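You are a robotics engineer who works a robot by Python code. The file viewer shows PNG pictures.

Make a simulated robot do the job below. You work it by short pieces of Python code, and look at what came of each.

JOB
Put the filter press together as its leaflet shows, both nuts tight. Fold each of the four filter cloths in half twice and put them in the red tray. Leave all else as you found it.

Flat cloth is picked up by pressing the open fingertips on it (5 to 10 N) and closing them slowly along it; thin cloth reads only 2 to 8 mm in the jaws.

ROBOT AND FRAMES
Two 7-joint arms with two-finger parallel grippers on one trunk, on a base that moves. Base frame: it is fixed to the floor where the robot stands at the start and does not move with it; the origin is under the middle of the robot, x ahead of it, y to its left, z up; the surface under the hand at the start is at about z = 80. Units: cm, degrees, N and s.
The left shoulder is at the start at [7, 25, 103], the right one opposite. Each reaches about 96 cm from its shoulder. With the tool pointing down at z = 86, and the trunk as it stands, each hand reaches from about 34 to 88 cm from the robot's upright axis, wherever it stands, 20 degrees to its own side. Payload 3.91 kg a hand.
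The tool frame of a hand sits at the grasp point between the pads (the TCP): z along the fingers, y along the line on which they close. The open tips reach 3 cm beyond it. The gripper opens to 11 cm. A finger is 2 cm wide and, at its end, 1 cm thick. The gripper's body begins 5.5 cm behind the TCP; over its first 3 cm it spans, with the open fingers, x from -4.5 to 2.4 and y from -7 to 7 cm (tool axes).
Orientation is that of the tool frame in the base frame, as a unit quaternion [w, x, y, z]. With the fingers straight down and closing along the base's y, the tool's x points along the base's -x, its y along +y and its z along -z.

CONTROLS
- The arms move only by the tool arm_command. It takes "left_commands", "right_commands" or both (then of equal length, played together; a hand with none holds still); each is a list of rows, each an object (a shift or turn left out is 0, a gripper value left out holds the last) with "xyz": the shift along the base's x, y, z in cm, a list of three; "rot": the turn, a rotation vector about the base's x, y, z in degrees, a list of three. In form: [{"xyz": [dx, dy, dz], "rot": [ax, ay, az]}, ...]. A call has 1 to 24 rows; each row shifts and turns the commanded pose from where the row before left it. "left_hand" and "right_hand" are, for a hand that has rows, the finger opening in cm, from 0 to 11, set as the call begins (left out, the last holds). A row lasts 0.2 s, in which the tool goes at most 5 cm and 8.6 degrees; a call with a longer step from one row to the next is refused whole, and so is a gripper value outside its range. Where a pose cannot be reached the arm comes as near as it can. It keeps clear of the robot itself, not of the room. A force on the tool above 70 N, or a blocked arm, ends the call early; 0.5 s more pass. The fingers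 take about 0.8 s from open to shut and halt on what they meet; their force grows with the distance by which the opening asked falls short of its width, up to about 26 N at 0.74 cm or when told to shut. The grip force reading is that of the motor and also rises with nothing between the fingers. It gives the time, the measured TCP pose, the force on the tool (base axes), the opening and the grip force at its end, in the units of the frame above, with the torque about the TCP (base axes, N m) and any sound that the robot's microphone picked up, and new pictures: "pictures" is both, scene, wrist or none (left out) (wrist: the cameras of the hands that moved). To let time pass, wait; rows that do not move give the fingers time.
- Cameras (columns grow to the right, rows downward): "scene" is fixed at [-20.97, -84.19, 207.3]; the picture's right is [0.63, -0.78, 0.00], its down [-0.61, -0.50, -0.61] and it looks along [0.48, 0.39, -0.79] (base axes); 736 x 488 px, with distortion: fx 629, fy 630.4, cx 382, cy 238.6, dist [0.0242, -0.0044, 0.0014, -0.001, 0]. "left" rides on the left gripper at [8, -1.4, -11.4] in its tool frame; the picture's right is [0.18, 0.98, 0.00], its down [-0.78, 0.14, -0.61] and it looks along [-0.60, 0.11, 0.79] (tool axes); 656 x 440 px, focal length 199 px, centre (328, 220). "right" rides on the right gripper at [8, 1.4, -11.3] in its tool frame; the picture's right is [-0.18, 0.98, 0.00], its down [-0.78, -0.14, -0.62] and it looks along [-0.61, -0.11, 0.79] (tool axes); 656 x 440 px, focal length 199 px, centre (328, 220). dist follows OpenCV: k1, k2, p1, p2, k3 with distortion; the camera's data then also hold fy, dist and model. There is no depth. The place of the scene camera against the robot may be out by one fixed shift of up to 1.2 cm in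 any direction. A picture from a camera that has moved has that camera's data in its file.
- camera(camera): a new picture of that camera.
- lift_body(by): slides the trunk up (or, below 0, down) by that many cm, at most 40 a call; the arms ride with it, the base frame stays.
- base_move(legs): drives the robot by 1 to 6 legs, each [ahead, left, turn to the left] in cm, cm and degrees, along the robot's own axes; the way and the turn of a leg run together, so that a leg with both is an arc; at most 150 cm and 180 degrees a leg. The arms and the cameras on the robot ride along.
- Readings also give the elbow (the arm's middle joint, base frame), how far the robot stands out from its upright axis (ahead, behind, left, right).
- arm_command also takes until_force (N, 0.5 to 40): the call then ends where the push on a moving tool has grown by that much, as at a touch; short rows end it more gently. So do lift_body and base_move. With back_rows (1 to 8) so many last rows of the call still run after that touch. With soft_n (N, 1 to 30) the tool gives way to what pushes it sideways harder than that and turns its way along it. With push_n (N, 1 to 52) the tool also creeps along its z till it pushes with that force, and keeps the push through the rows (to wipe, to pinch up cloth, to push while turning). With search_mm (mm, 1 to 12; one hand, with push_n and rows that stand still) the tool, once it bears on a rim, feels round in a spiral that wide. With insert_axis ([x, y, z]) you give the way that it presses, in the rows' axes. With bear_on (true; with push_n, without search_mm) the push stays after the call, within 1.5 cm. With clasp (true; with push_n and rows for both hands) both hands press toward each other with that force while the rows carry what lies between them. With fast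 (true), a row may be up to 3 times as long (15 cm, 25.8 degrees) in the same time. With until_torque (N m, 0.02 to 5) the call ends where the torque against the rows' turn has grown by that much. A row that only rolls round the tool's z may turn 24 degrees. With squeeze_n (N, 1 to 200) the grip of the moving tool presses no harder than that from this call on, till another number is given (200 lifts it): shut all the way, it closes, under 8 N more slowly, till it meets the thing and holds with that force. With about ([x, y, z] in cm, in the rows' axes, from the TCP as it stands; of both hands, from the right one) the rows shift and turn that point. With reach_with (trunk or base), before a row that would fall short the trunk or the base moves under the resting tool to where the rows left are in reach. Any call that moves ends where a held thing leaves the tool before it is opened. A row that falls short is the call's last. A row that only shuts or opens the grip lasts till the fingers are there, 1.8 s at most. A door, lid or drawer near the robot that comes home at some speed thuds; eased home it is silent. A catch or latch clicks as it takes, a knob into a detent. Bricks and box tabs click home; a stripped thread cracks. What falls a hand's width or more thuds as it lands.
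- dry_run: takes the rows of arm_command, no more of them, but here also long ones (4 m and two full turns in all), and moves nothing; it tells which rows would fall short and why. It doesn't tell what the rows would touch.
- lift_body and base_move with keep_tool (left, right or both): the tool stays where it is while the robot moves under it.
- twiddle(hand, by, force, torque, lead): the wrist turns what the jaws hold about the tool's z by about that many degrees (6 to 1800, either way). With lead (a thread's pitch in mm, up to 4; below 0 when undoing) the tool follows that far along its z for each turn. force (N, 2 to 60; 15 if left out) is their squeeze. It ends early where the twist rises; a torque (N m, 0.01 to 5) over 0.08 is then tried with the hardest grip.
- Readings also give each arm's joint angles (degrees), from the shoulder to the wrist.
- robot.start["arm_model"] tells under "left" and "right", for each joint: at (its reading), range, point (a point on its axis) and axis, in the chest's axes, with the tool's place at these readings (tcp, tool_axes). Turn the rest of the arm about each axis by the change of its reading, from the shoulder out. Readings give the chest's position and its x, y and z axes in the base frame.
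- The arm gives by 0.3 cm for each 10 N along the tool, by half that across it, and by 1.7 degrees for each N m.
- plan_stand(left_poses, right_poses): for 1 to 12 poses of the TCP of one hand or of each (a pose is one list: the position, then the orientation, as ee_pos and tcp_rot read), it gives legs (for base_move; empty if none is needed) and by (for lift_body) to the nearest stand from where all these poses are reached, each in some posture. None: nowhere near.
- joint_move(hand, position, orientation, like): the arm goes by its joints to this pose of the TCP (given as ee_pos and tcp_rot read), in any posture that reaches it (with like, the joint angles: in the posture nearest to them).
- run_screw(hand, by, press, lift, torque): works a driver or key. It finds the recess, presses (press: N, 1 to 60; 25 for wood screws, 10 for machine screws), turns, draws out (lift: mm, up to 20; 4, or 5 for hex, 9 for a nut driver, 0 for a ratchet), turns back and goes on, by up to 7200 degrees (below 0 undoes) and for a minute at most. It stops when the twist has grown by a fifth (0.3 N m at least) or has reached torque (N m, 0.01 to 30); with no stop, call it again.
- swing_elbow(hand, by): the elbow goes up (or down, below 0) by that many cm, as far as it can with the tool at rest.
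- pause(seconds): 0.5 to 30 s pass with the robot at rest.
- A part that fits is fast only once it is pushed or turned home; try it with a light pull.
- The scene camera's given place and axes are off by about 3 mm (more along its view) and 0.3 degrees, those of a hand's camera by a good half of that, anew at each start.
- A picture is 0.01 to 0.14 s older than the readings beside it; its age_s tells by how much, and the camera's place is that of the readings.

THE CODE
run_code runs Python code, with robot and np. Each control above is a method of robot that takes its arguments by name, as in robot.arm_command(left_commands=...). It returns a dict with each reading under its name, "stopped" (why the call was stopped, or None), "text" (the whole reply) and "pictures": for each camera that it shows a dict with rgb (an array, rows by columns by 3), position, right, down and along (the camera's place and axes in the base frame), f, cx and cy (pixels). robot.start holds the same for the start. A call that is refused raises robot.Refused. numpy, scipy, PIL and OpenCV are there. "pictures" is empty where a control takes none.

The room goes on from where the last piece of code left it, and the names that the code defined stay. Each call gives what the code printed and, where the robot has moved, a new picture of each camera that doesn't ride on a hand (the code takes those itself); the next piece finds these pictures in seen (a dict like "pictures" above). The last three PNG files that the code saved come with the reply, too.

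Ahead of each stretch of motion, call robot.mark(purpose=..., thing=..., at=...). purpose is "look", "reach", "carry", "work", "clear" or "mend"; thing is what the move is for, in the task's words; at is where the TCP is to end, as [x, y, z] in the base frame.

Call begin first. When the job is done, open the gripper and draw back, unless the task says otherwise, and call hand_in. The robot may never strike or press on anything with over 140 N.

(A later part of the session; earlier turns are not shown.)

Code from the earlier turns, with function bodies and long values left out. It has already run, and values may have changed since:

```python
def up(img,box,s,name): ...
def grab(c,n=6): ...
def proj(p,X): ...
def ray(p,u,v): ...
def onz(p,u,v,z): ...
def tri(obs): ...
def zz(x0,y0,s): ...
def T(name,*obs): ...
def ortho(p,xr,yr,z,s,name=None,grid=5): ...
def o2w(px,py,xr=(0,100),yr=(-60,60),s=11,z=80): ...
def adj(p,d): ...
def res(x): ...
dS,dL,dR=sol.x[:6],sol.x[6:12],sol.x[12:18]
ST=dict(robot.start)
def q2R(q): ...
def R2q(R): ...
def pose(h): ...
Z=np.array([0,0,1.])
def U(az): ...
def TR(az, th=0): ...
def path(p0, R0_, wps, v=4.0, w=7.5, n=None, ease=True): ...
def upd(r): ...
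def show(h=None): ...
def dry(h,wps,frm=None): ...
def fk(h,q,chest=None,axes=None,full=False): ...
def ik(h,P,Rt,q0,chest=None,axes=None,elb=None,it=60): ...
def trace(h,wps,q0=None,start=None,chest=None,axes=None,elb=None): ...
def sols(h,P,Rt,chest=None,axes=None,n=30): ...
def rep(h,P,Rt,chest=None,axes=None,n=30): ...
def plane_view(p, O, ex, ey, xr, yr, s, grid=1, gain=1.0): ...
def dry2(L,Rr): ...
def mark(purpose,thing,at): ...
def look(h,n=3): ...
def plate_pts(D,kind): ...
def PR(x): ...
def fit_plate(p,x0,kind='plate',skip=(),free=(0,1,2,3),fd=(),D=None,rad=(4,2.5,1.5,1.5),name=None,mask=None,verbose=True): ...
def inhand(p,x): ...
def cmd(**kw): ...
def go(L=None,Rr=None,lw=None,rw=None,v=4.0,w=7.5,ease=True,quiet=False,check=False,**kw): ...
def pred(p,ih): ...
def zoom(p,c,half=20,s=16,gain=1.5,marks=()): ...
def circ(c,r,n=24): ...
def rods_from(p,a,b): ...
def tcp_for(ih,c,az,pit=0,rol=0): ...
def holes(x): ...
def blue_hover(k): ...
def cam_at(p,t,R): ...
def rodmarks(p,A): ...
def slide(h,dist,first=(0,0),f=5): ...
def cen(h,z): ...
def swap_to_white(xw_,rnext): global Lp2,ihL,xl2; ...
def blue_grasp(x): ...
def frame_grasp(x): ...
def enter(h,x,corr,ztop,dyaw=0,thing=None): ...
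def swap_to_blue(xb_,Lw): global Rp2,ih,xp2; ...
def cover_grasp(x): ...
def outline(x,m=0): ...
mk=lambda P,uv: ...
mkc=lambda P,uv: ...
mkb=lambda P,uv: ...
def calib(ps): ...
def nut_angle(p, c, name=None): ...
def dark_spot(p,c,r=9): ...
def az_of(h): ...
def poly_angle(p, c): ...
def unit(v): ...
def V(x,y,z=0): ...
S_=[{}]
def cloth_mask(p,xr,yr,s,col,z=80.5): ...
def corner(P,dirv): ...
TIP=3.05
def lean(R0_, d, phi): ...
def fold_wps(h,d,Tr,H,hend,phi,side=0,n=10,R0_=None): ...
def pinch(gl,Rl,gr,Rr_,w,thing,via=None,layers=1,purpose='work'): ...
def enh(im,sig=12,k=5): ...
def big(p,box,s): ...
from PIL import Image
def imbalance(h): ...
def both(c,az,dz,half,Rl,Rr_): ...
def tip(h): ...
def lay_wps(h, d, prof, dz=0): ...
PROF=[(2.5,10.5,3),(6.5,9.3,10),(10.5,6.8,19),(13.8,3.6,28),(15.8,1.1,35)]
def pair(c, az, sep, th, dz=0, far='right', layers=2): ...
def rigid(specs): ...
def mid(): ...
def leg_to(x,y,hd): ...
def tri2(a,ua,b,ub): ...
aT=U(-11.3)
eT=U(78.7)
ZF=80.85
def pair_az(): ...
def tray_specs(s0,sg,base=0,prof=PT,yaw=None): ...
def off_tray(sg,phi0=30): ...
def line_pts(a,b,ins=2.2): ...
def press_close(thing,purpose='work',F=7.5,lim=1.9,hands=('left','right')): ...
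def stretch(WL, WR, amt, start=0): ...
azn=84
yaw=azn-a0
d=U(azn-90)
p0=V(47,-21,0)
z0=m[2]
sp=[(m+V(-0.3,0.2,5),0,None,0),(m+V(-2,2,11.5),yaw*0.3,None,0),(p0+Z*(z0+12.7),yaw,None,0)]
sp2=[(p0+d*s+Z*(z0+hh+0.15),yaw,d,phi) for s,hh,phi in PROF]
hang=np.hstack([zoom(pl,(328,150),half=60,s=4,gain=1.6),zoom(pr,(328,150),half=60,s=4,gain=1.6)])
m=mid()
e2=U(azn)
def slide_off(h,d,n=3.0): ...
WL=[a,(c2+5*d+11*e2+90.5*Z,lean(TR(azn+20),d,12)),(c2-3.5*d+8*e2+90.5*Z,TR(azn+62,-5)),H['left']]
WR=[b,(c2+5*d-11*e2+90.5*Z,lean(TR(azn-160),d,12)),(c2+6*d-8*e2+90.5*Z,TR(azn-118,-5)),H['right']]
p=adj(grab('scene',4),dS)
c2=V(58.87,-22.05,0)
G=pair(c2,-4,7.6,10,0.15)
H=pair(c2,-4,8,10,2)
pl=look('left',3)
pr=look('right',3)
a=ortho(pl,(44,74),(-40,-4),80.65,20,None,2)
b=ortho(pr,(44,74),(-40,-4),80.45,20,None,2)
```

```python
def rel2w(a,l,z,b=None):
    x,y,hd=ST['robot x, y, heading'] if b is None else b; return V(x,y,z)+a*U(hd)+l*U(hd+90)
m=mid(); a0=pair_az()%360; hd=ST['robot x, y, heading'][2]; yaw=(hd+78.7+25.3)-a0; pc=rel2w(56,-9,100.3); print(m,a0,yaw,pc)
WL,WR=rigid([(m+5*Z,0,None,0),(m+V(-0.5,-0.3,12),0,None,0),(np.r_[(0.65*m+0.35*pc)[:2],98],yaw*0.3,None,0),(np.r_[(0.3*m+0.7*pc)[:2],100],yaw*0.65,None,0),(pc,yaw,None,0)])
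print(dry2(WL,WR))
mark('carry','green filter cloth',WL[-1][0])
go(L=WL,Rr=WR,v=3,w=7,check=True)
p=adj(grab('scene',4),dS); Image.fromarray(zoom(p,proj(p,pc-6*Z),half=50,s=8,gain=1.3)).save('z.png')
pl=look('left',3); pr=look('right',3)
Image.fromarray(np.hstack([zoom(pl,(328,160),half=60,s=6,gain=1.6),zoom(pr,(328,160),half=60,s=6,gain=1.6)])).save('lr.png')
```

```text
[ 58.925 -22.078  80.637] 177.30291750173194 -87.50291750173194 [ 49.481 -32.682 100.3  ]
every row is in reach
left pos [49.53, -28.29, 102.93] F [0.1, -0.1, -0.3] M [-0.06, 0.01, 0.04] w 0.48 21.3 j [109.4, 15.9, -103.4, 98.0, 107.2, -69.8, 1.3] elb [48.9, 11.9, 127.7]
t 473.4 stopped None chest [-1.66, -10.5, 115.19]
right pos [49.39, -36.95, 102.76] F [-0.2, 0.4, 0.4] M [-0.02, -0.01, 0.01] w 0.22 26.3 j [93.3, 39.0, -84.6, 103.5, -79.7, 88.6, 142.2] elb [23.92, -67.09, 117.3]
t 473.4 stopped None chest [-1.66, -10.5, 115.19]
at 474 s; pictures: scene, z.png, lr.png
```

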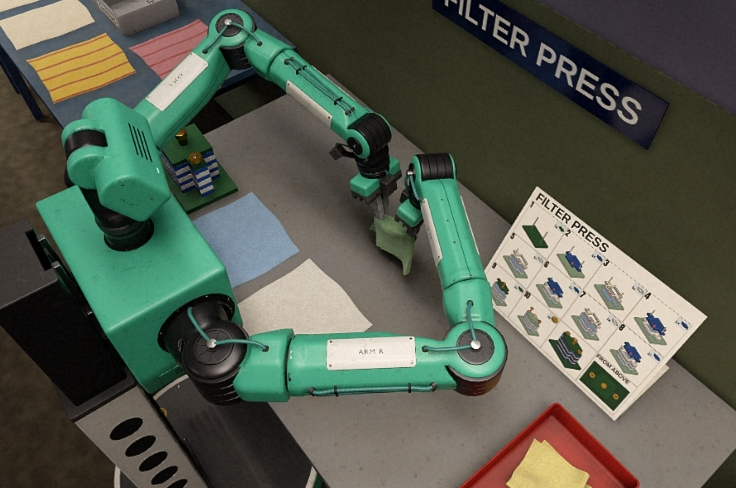

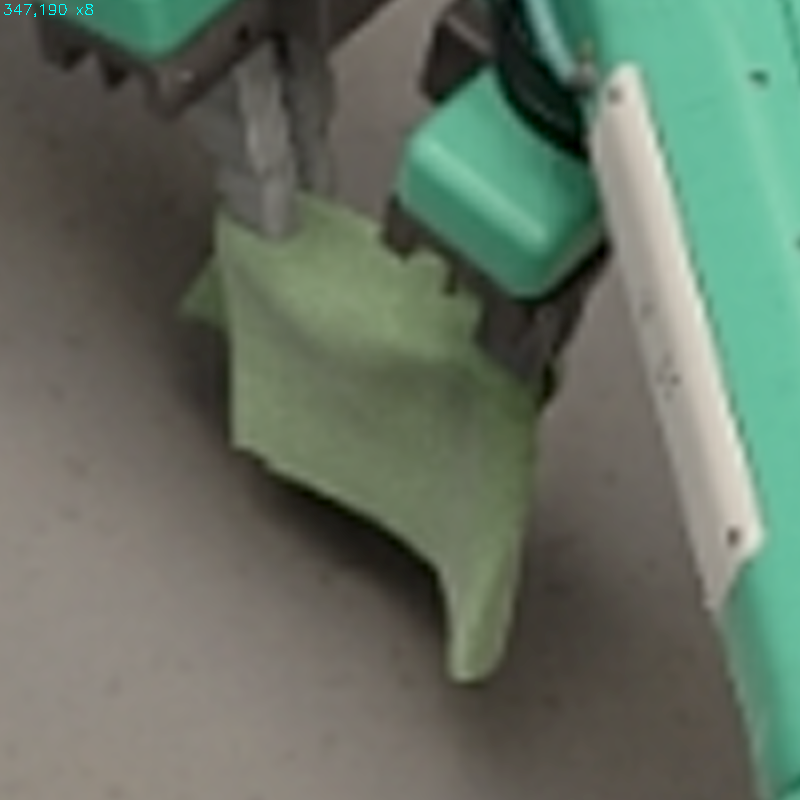

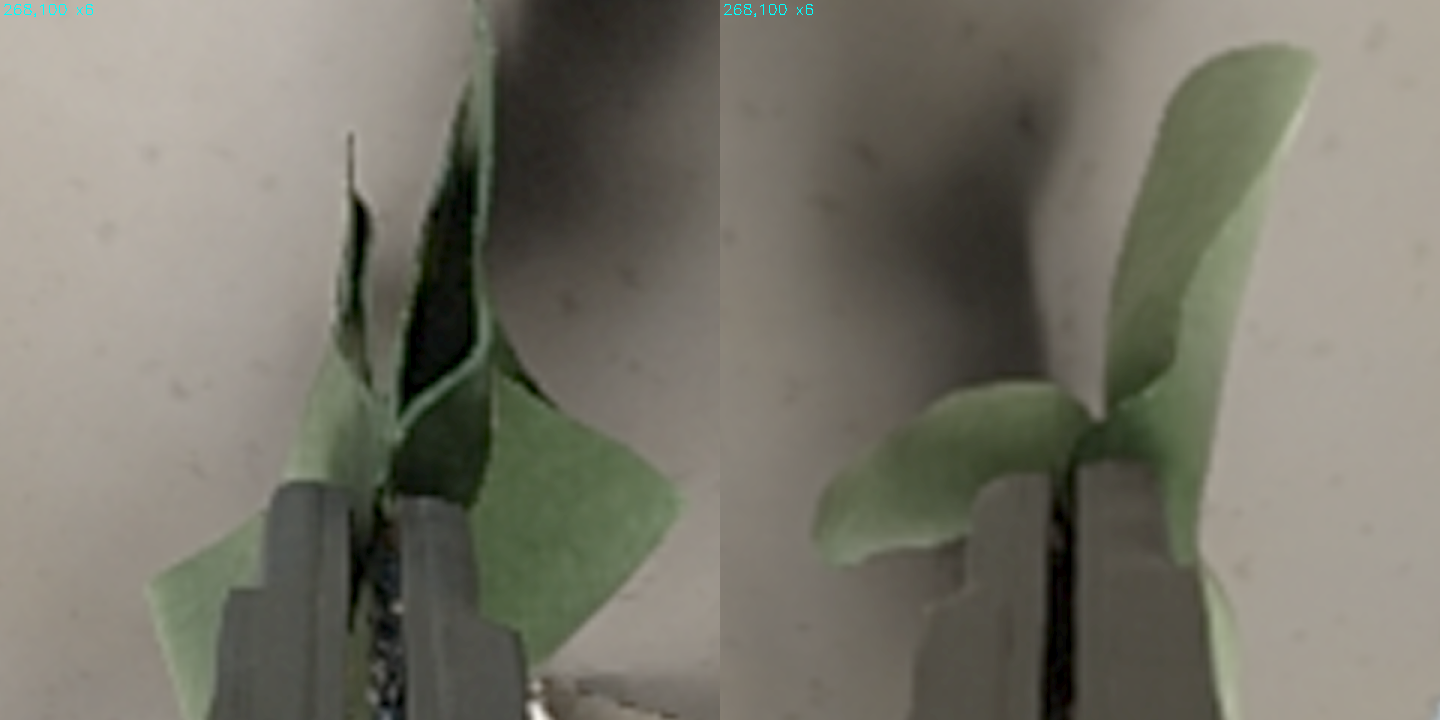

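```python
m=mid(); e3=U(pair_az()); f3=U(pair_az()-90)
def loc(X): return np.round([(X-m)@f3,(X-m)@e3,X[2]-m[2]],1)
for n,obs in [('R near',[(pl,293,197.5),(pr,364.7,109),(p,347+470/8,190+678/8)]),('R far',[(pl,381.8,184.2),(pr,285.5,190.8)]),('L near',[(pl,326.5,122),(p,347+237/8,190+447/8)]),('L far',[(pl,348,96),(p,347+180/8,190+315/8)])]:
    X,res=tri(obs); print(n,loc(X),res)
Image.fromarray(np.hstack([zoom(pl,(328,150),half=90,s=4,gain=2),zoom(pr,(328,150),half=90,s=4,gain=2)])).save('lr.png')
```

```text
R near [-4.2 -6.1 -9. ] [array([-2.2, -0.6]), array([-2.3, -0.4]), array([ 0.2, -0.5])]
R far [ 6.5  0.5 -6.5] [array([-3.1, -1.2]), array([-2.9,  1.3])]
L near [ -1.    4.8 -10.8] [array([-2.2, -2.3]), array([ 1.3, -0.6])]
L far [ 0.6  8.4 -8.9] [array([-2.6, -3. ]), array([ 1.4, -0.6])]
at 474 s; pictures: lr.png
```

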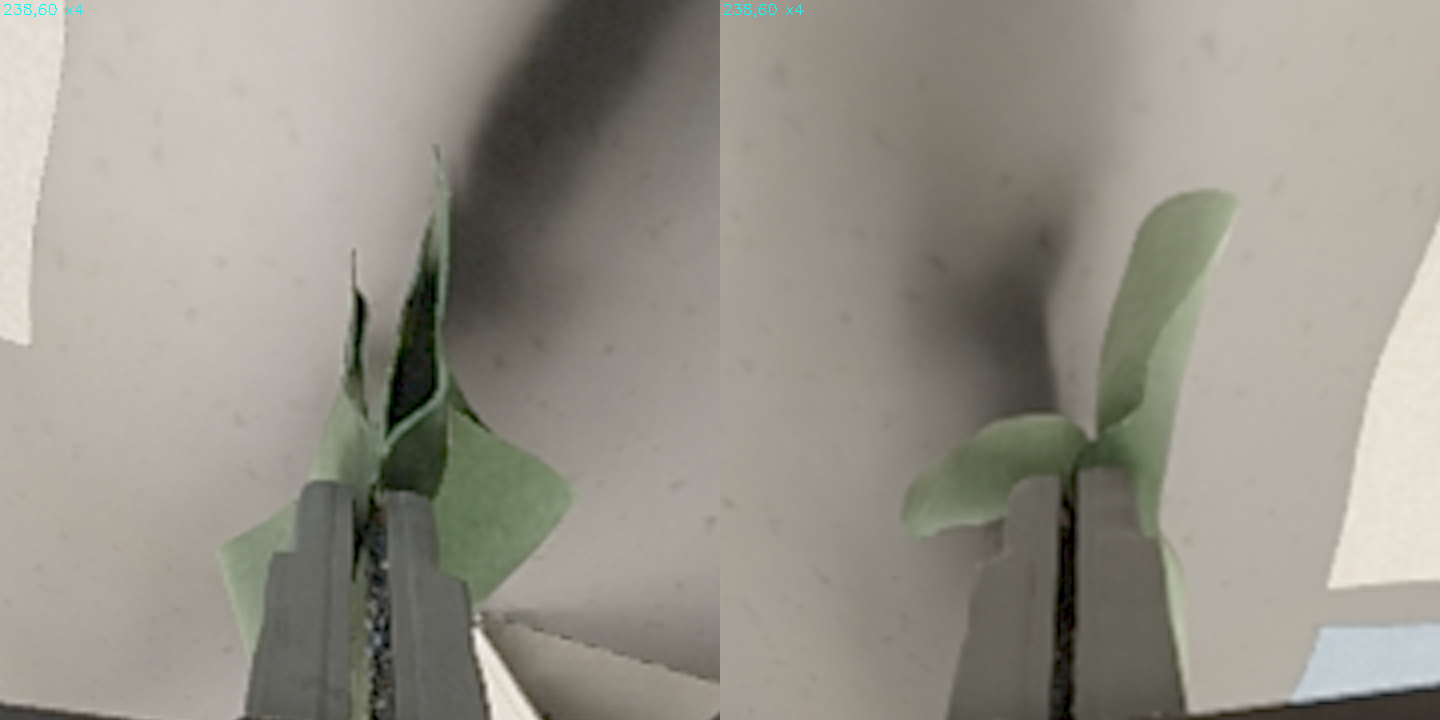

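```python
lg=leg_to(-25,-53.5,-25.3); print(lg)
mark('carry','green filter cloth',V(22,-81.5,103))
r=upd(robot.base_move(legs=[lg])); print(r['stopped'],ST['robot x, y, heading']); show(); print(mid(),pair_az())
pl=look('left',3); pr=look('right',3)
Image.fromarray(np.vstack([pl['rgb'][:260],pr['rgb'][:260]])).resize((1312,1040),Image.LANCZOS).save('lr.png')
a=ortho(pl,(-4,48),(-104,-68),86.3,16,None,2); b=ortho(pr,(-4,48),(-104,-68),86.2,16,None,2)
Image.fromarray((255*(np.hstack([a,b])/255.)**0.7).astype(np.uint8)).save('o.png')
```

```text
[-6.467416380356789, -48.37905353704287, -11.100000000000001]
None [-24.59, -52.49, -25.8]
left pos [22.66, -80.41, 102.91] F [0.2, -0.2, -0.2] M [-0.03, 0.02, 0.03] w 0.48 21.1 j [109.4, 15.9, -103.5, 97.9, 107.2, -69.8, 1.3] elb [30.0, -40.89, 127.7]
right pos [20.82, -88.88, 102.76] F [-0.4, 0.0, 0.4] M [0.03, -0.04, 0.03] w 0.22 25.8 j [93.3, 39.1, -84.6, 103.5, -79.7, 88.5, 142.5] elb [-10.09, -113.4, 117.29]
t 477.4 stopped None chest [-24.01, -52.92, 115.19]
[ 21.743 -84.643  99.833] 77.87226297837633
at 478 s; pictures: scene, lr.png, o.png
```

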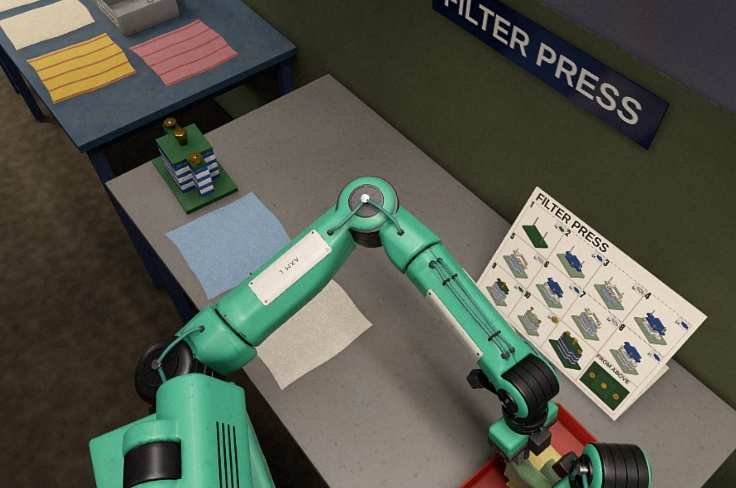

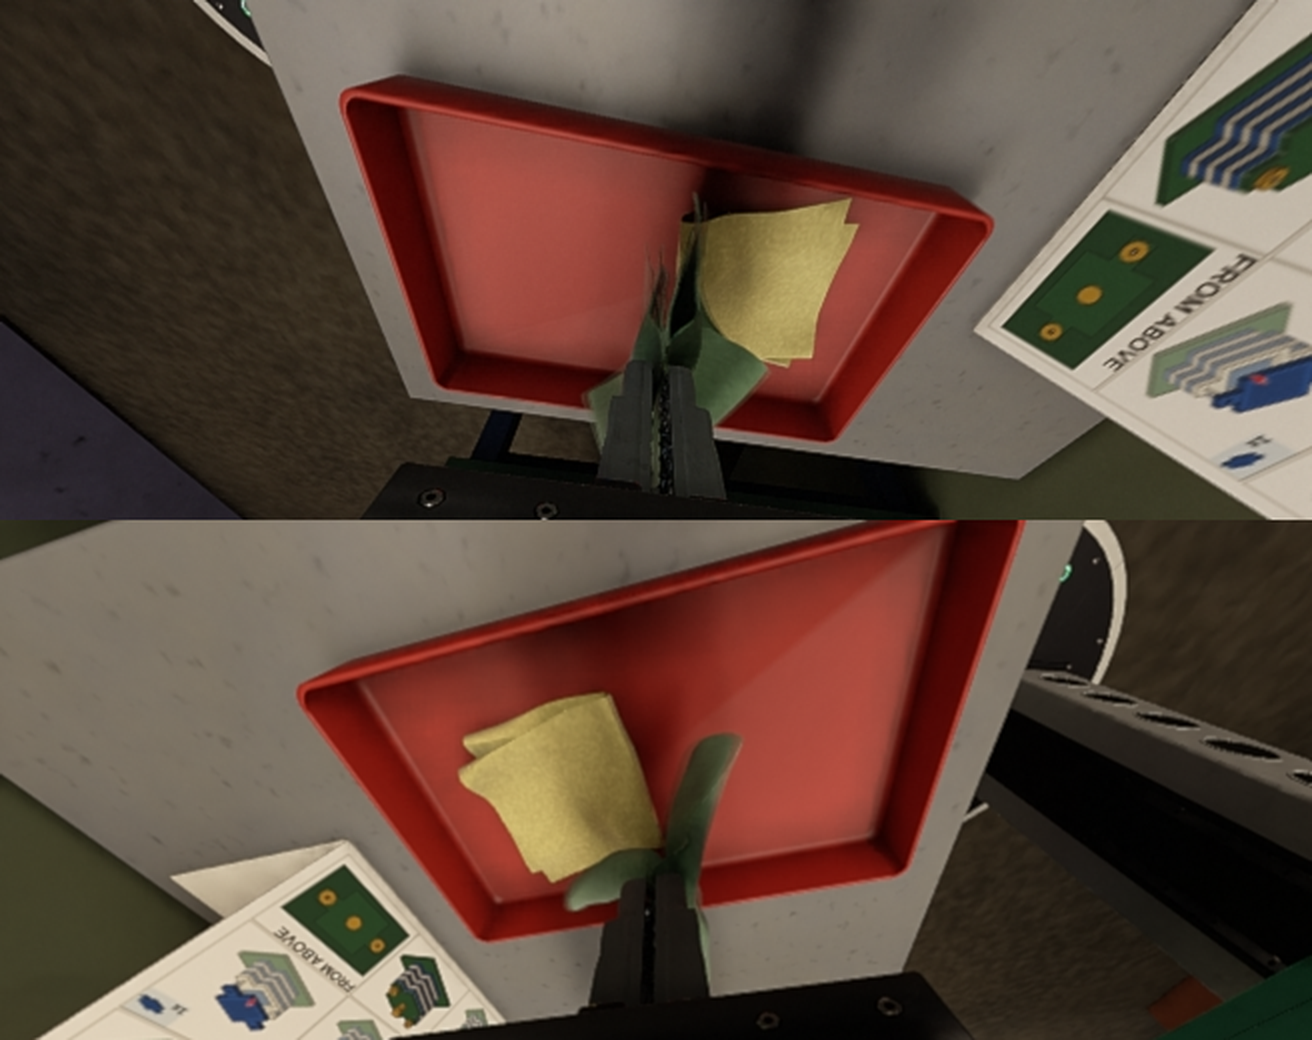

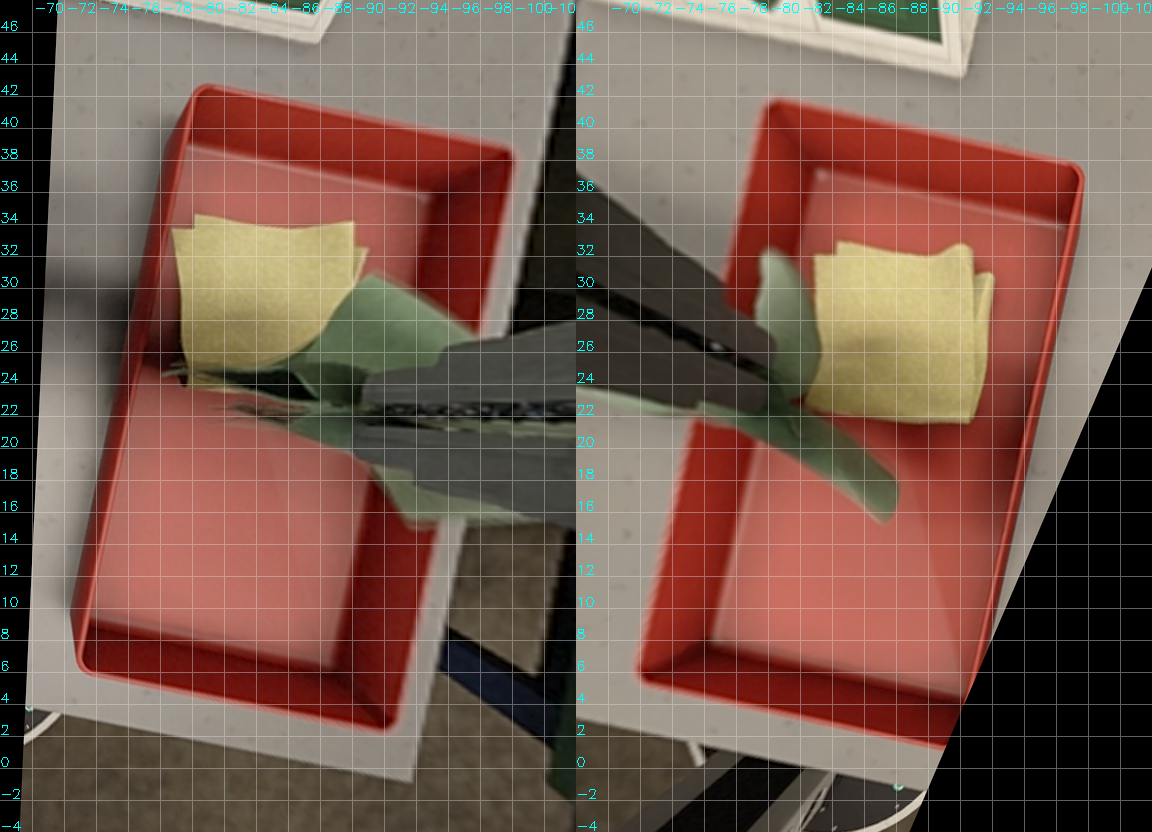

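```python
cT=V(22.0,-86.2,0); yaw=78.5-pair_az(); d=-aT; p0=cT-0.3*eT
first=[(p0+aT*2.5+Z*(ZF+13.3),yaw,d,26)]
rest=[(p0+aT*s+Z*(ZF+hh),yaw,d,ph) for s,hh,ph in [(-1,10.6,26),(-5,9.3,26),(-9,7,26),(-12,4,26),(-13.5,1.5,26)]]
WL,WR=rigid(first+rest); print(dry2(WL,WR))
mark('carry','green filter cloth',WL[-1][0])
go(L=WL[:1],Rr=WR[:1],v=2.5,w=5,check=True)
pl=look('left',3); pr=look('right',3)
Image.fromarray(np.hstack([zoom(pl,(328,150),half=90,s=4,gain=2),zoom(pr,(328,150),half=90,s=4,gain=2)])).save('lr.png')
```

```text
every row is in reach
left pos [23.96, -82.41, 96.9] F [0.0, -0.2, -0.1] M [-0.05, 0.06, -0.02] w 0.45 20.8 j [111.8, 8.2, -115.1, 105.0, 76.2, -63.2, 23.3] elb [28.11, -45.7, 129.28]
t 481.1 stopped None chest [-24.0, -52.84, 115.27]
right pos [22.25, -90.84, 96.77] F [-0.2, 0.9, 0.5] M [-0.04, 0.04, -0.01] w 0.22 26.4 j [85.4, 47.6, -86.8, 115.9, -108.6, 67.5, 145.8] elb [-15.49, -115.82, 113.1]
t 481.1 stopped None chest [-24.0, -52.84, 115.27]
at 482 s; pictures: scene, lr.png
```

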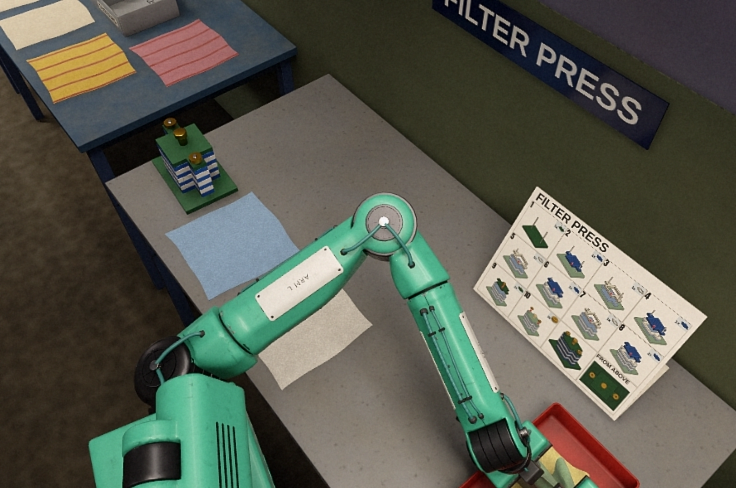

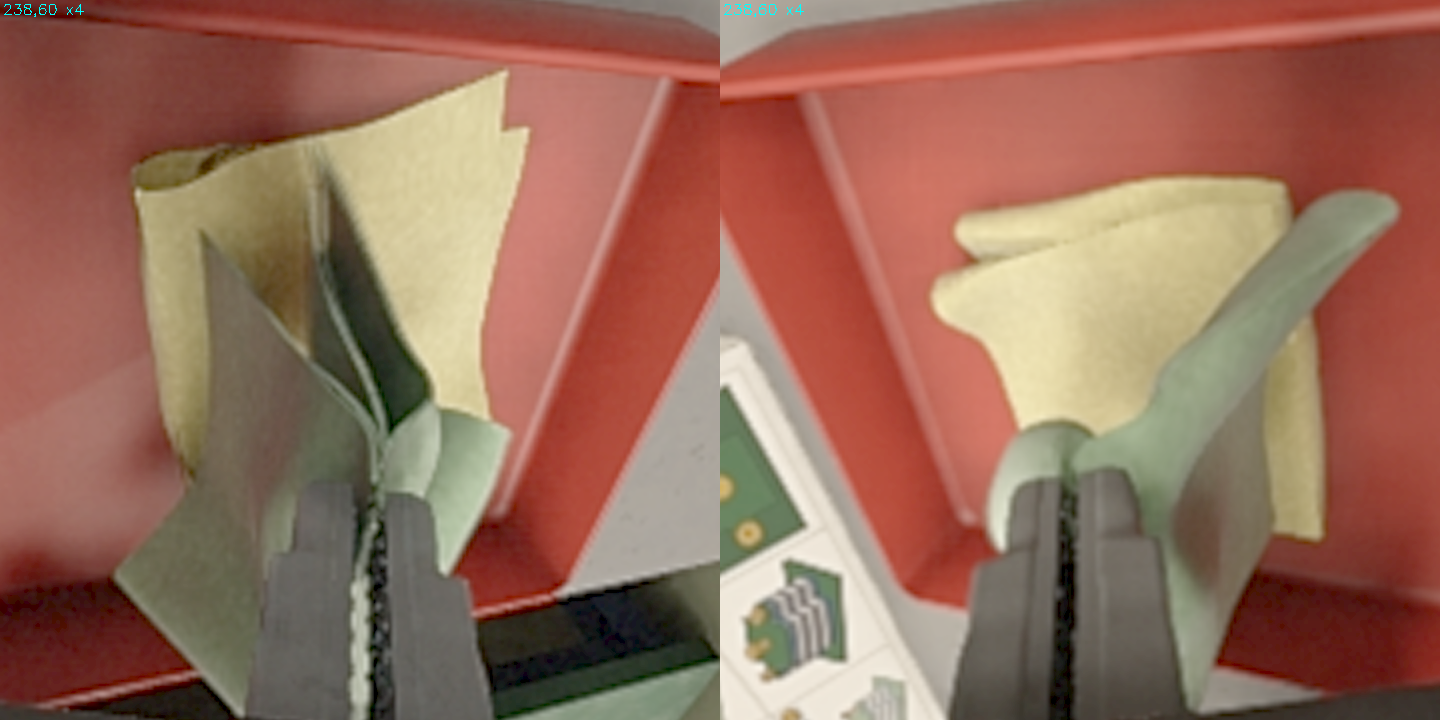

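```python
m=mid(); e3=eT; f3=aT
for n,obs in [('R near',[(pl,238+115/4,60+578/4),(pr,238+(1395-720)/4,60+205/4)]),('R far',[(pl,238+512/4,60+428/4),(pr,238+(995-720)/4,60+540/4)]),('L near',[(pl,238+203/4,60+232/4),(pr,238+(1275-720)/4,60+520/4)])]:
    X,res=tri(obs); print(n,loc(X),res)
```

```text
R near [-3.9 -5.9 -9.2] [array([-3.2,  0.3]), array([-4.9,  0.5])]
R far [ 6.8  2.1 -4.4] [array([-2.7, -0.8]), array([-2.3,  0.8])]
L near [ -0.6   5.  -10.3] [array([-3.9, -0.4]), array([-2.9,  0.2])]
at 482 s; pictures: none, as the robot has not moved
```

```python
WL,WR=rigid([(p0+aT*s+Z*(ZF+hh),0,None,0) for s,hh in [(1,10.8),(-1,9.1),(-6.5,8.5)]])
go(L=WL,Rr=WR,v=2.0,w=5,check=True)
pl=look('left',3); pr=look('right',3)
Image.fromarray(np.hstack([zoom(pl,(328,150),half=90,s=4,gain=2),zoom(pr,(328,150),half=90,s=4,gain=2)])).save('lr.png')
```

```text
left pos [15.13, -80.68, 92.12] F [0.2, -0.6, -0.3] M [-0.04, 0.07, -0.02] w 0.45 20.6 j [108.9, 2.0, -116.1, 113.9, 68.6, -66.9, 40.3] elb [26.99, -49.89, 127.39]
t 483.7 stopped None chest [-24.06, -52.87, 115.28]
right pos [13.42, -89.22, 91.95] F [-0.2, 1.0, 0.3] M [-0.02, 0.03, -0.01] w 0.22 26.2 j [79.4, 55.9, -89.6, 130.3, -118.7, 65.9, 153.7] elb [-21.4, -117.2, 110.9]
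t 483.7 stopped None chest [-24.06, -52.87, 115.28]
at 484 s; pictures: scene, lr.png
```

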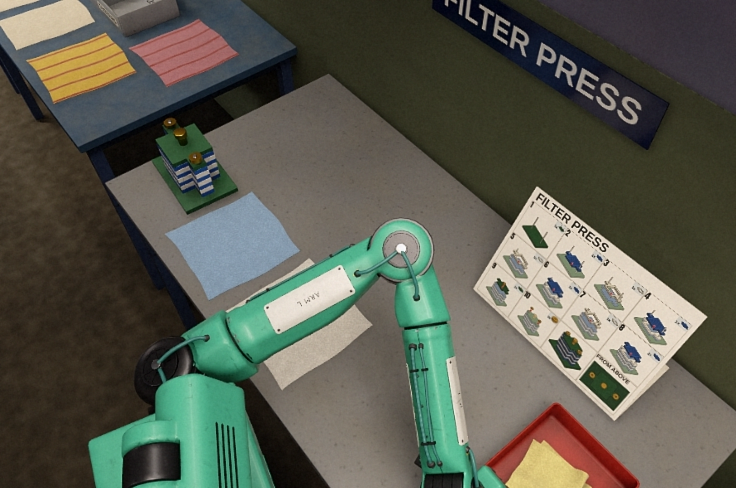

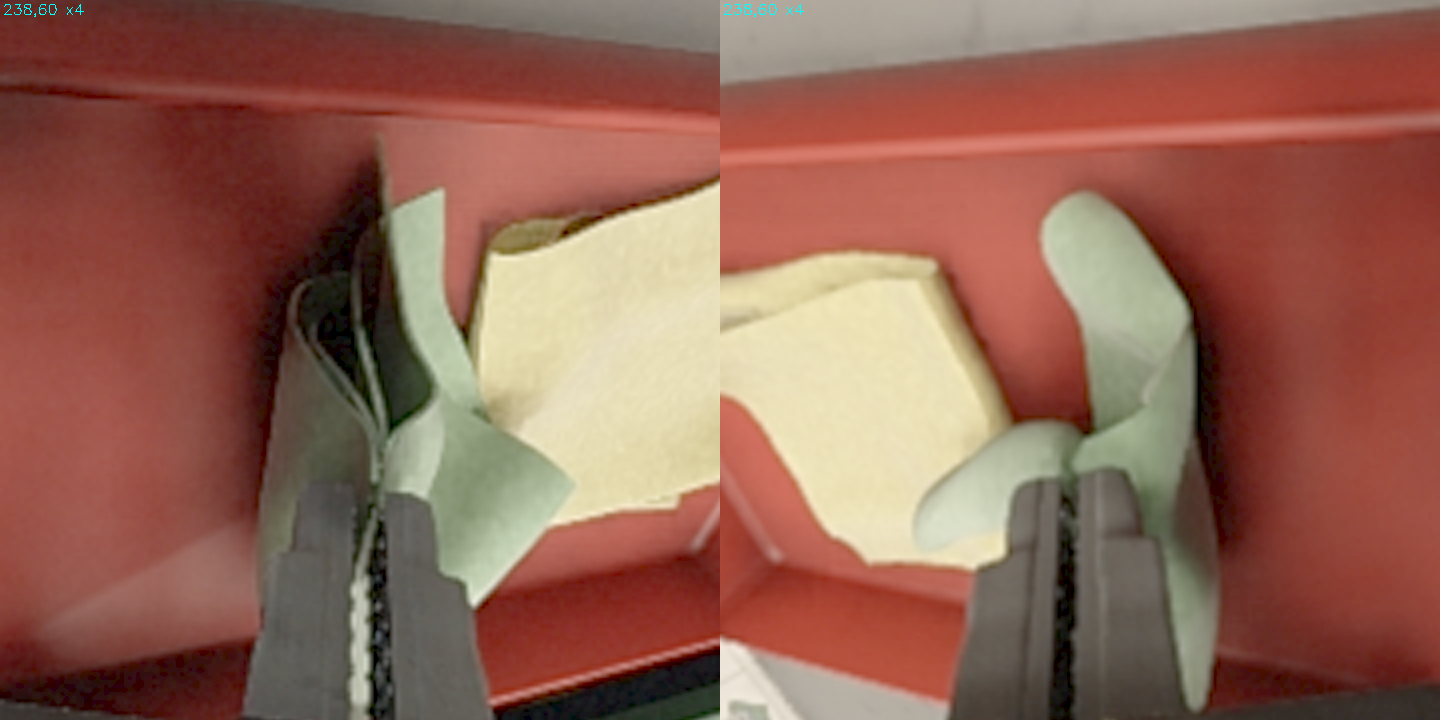

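```python
WL,WR=rigid([(p0+aT*s+Z*(ZF+hh),0,None,0) for s,hh in [(-10,6.4),(-12.4,3.8),(-13.5,1.5)]]); print(dry2(WL,WR))
go(L=WL,Rr=WR,v=1.7,w=5,check=True)
pl=look('left',3); pr=look('right',3)
Image.fromarray(np.hstack([zoom(pl,(350,170),half=90,s=4,gain=2),zoom(pr,(306,170),half=90,s=4,gain=2)])).save('lr.png')
```

```text
every row is in reach
left pos [8.23, -79.34, 85.12] F [0.1, -0.3, 0.0] M [-0.04, 0.07, -0.01] w 0.45 20.2 j [102.1, -6.3, -120.0, 116.7, 59.9, -70.5, 54.2] elb [25.2, -55.39, 122.5]
t 485.8 stopped None chest [-24.12, -52.9, 115.13]
right pos [6.59, -87.84, 84.95] F [-0.3, 0.9, 0.8] M [-0.01, 0.01, -0.01] w 0.22 26.0 j [70.7, 61.1, -96.2, 137.8, -134.9, 61.9, 160.4] elb [-25.8, -117.41, 108.0]
t 485.8 stopped None chest [-24.12, -52.9, 115.13]
at 486 s; pictures: scene, lr.png
```

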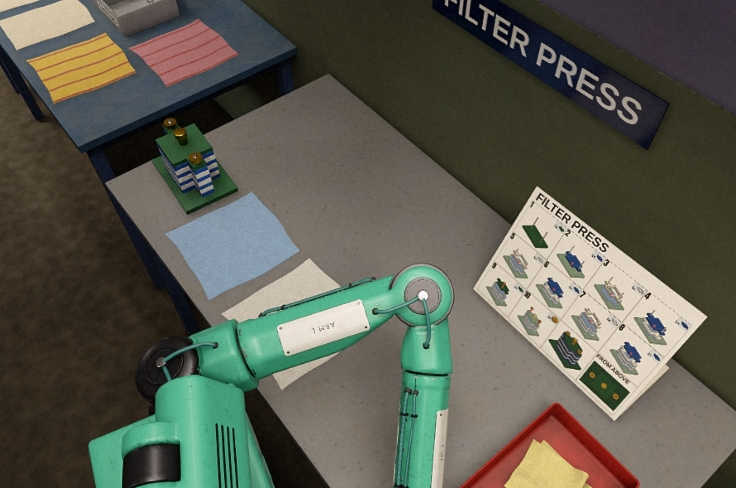

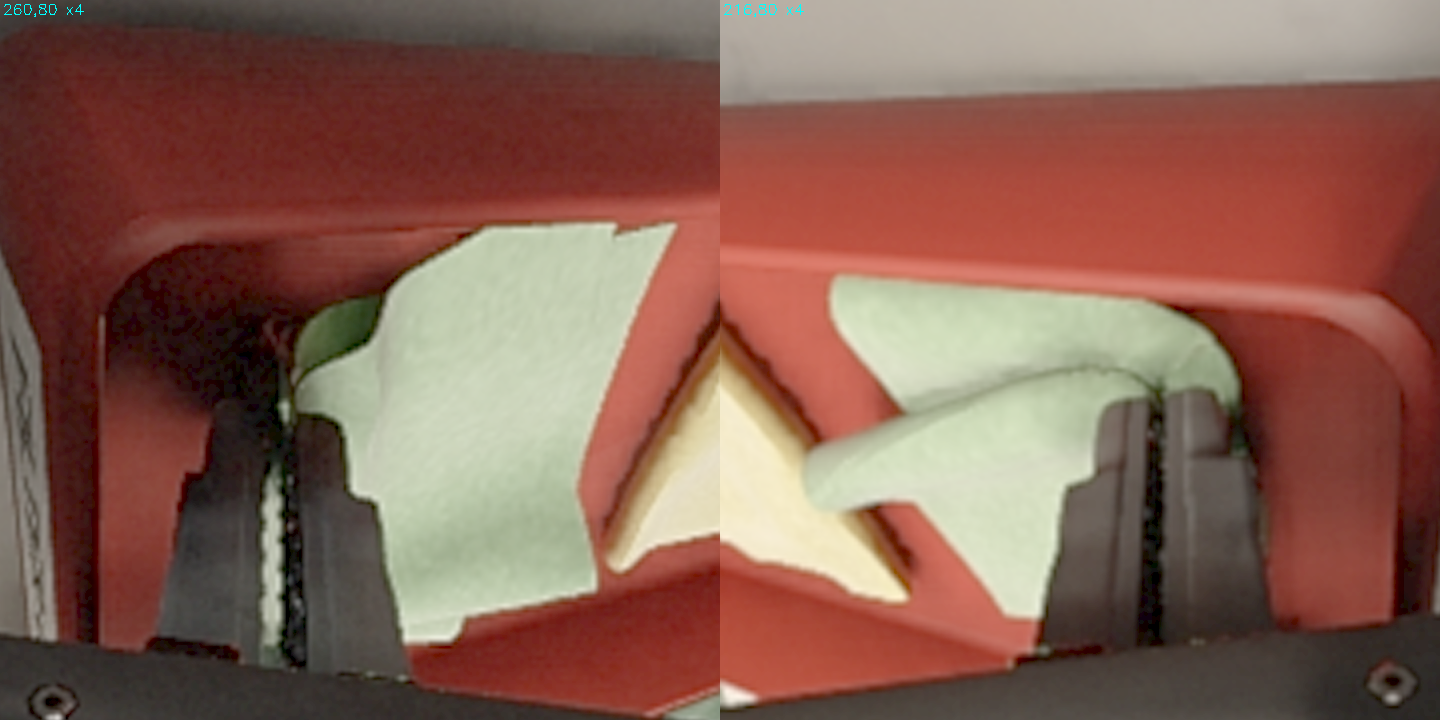

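```python
m=mid()
X,res=tri([(pl,409.3,226.3),(pr,238,198.5)]); print('top R',loc(X),res)
print('bot R',loc(onz(pr,244,151,81.6)))
for n,q,z in [('L a',(260+677/4,80+225/4),81.2),('L b',(260+617/4,80+225/4),81.8)]: print(n,loc(onz(pl,*q,z)))
a=ortho(pl,(2,28),(-96,-70),81.6,24,None,2); b=ortho(pr,(2,28),(-96,-70),81.4,24,None,2)
Image.fromarray((255*(np.hstack([a,b])/255.)**0.7).astype(np.uint8)).save('o.png')
```

```text
top R [10.6 -2.2  1.9] [array([-3.5, -2.1]), array([-3.9,  2.4])]
bot R [ 8.4 -6.5 -0.7]
L a [10.4  7.2 -1.1]
L b [ 7.7  7.6 -0.5]
at 486 s; pictures: o.png
```

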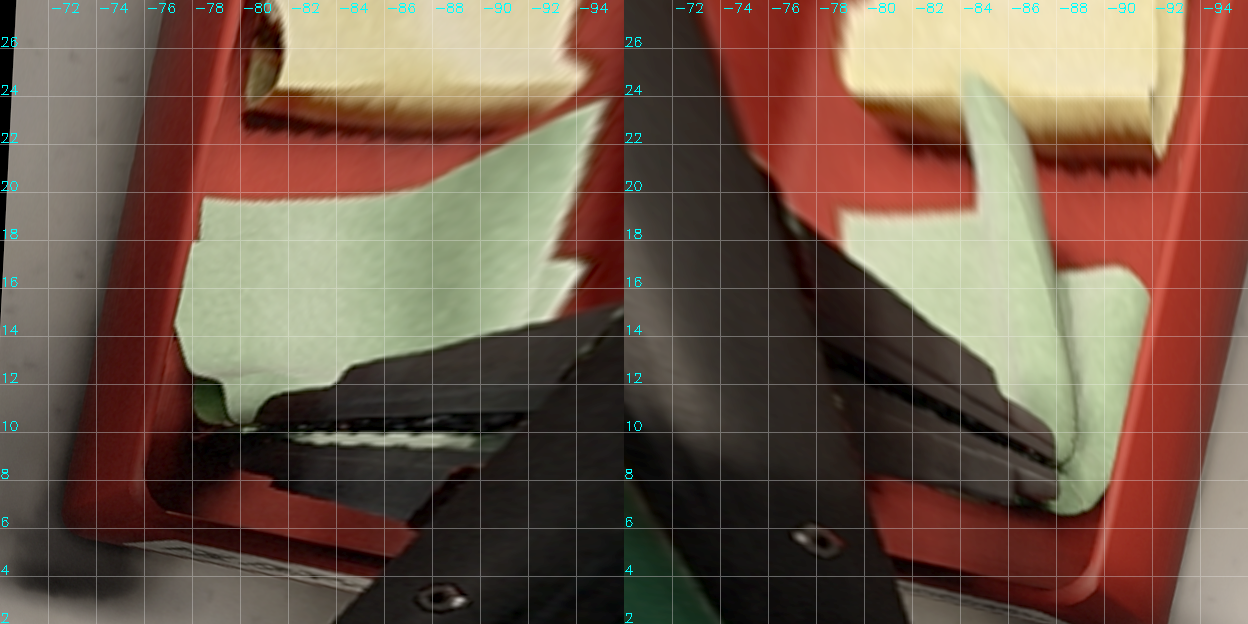

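```python
m=mid(); d=-aT
WL,WR=rigid([(m+d*1.2+Z*2.6,0,d,-5),(m+d*1.0+Z*8,0,d,-16),(m-d*5+Z*15,0,d,-26)]); print(dry2(WL,WR))
mark('clear','green filter cloth',WL[-1][0])
cmd(left_commands=S_,right_commands=S_,left_hand=1.4,right_hand=1.4); print(ST['left_wrist_force'],ST['right_wrist_force'])
go(L=WL,Rr=WR,v=3,w=6,check=True)
pl=look('left',3); pr=look('right',3)
Image.fromarray(np.vstack([pl['rgb'][40:260,150:520],pr['rgb'][20:240,150:520]])).resize((1110,1320),Image.LANCZOS).save('lr.png')
a=ortho(pl,(2,40),(-98,-70),81.6,20,None,2); b=ortho(pr,(2,40),(-98,-70),81.4,20,None,2)
Image.fromarray((255*(np.hstack([a,b])/255.)**0.7).astype(np.uint8)).save('o.png')
```

```text
every row is in reach
[0.1, 0.3, -0.2] [-0.4, 0.2, 0.7]
left pos [14.45, -80.6, 100.55] F [0.0, 0.2, -0.4] M [-0.05, 0.0, 0.0] w 1.47 0.1 j [106.9, 11.9, -100.9, 106.5, 100.8, -68.8, 16.1] elb [29.7, -43.82, 126.3]
t 493.2 stopped None chest [-24.04, -52.84, 115.13]
right pos [12.68, -89.06, 100.31] F [-0.2, 0.4, 0.2] M [-0.05, -0.02, 0.0] w 1.41 0.0 j [91.2, 49.0, -84.9, 118.4, -81.2, 86.2, 146.5] elb [-16.39, -116.2, 115.91]
t 493.2 stopped None chest [-24.04, -52.84, 115.13]
at 493 s; pictures: scene, lr.png, o.png
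```

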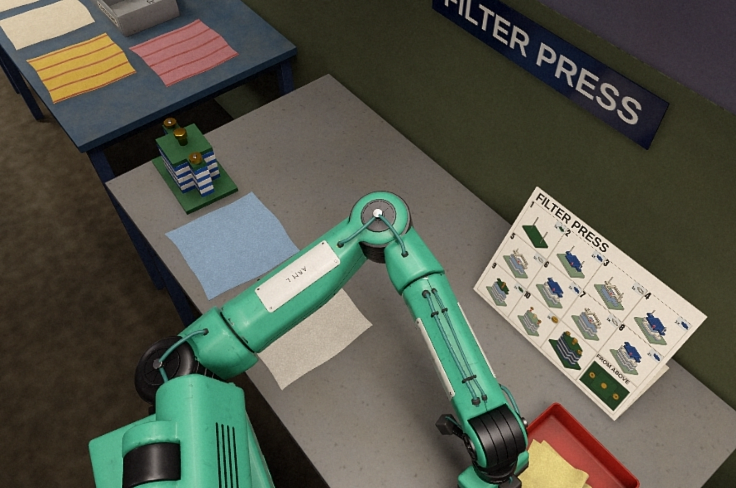

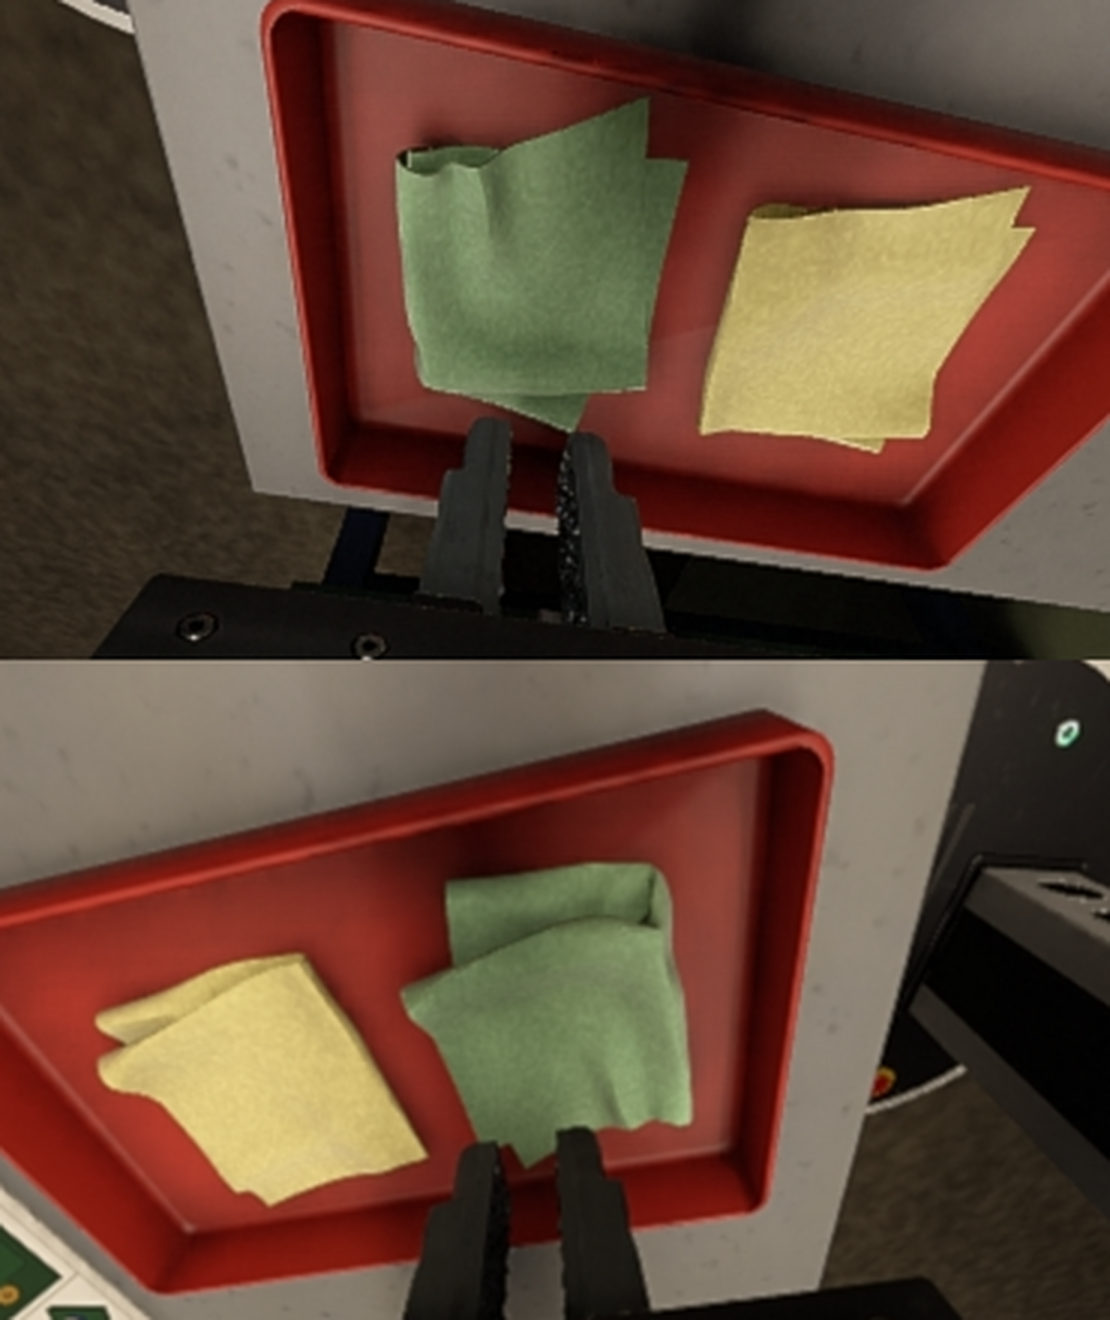

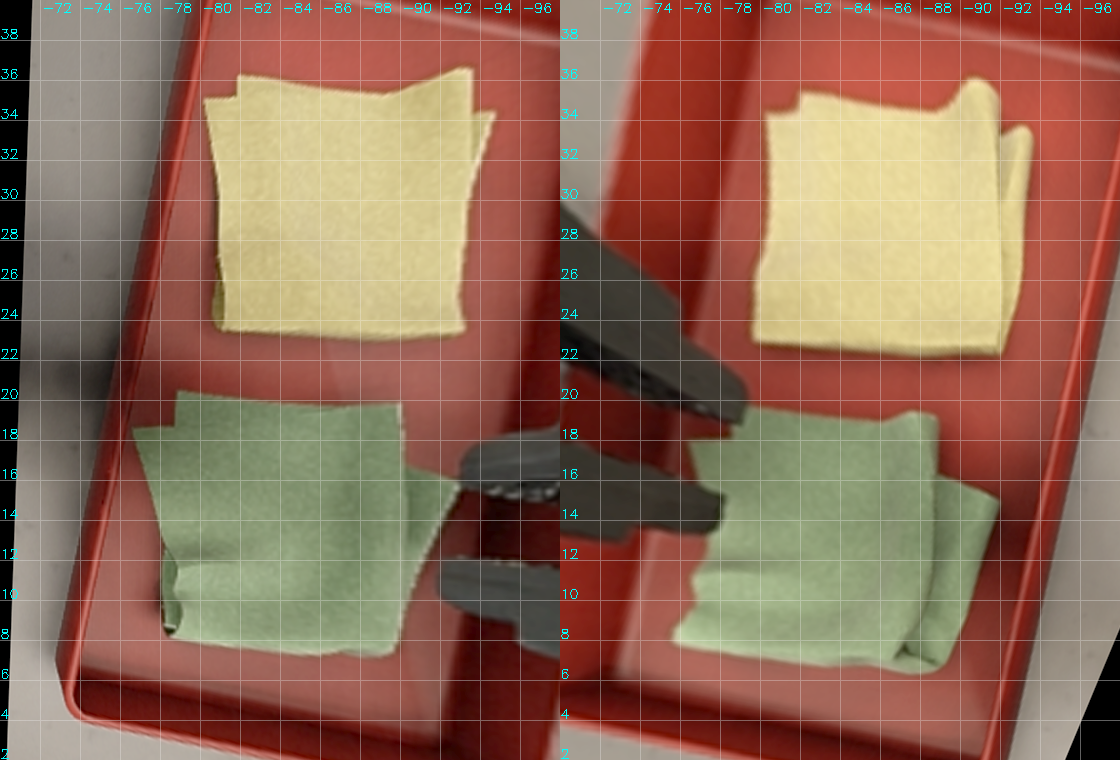

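```python
pl=look('left',8); pr=look('right',8)
a=zoom(pl,(333,130),half=62,s=8,gain=1.6); b=zoom(pr,(333,135),half=62,s=8,gain=1.4)
Image.fromarray(a).save('zl.png'); Image.fromarray(b).save('zr.png')
print(np.round(pl['position'],1),np.round(pr['position'],1))
```

```text
[ 15.1 -70.8 110.3] [  9.2 -98.3 110.1]
at 493 s; pictures: zl.png, zr.png
```

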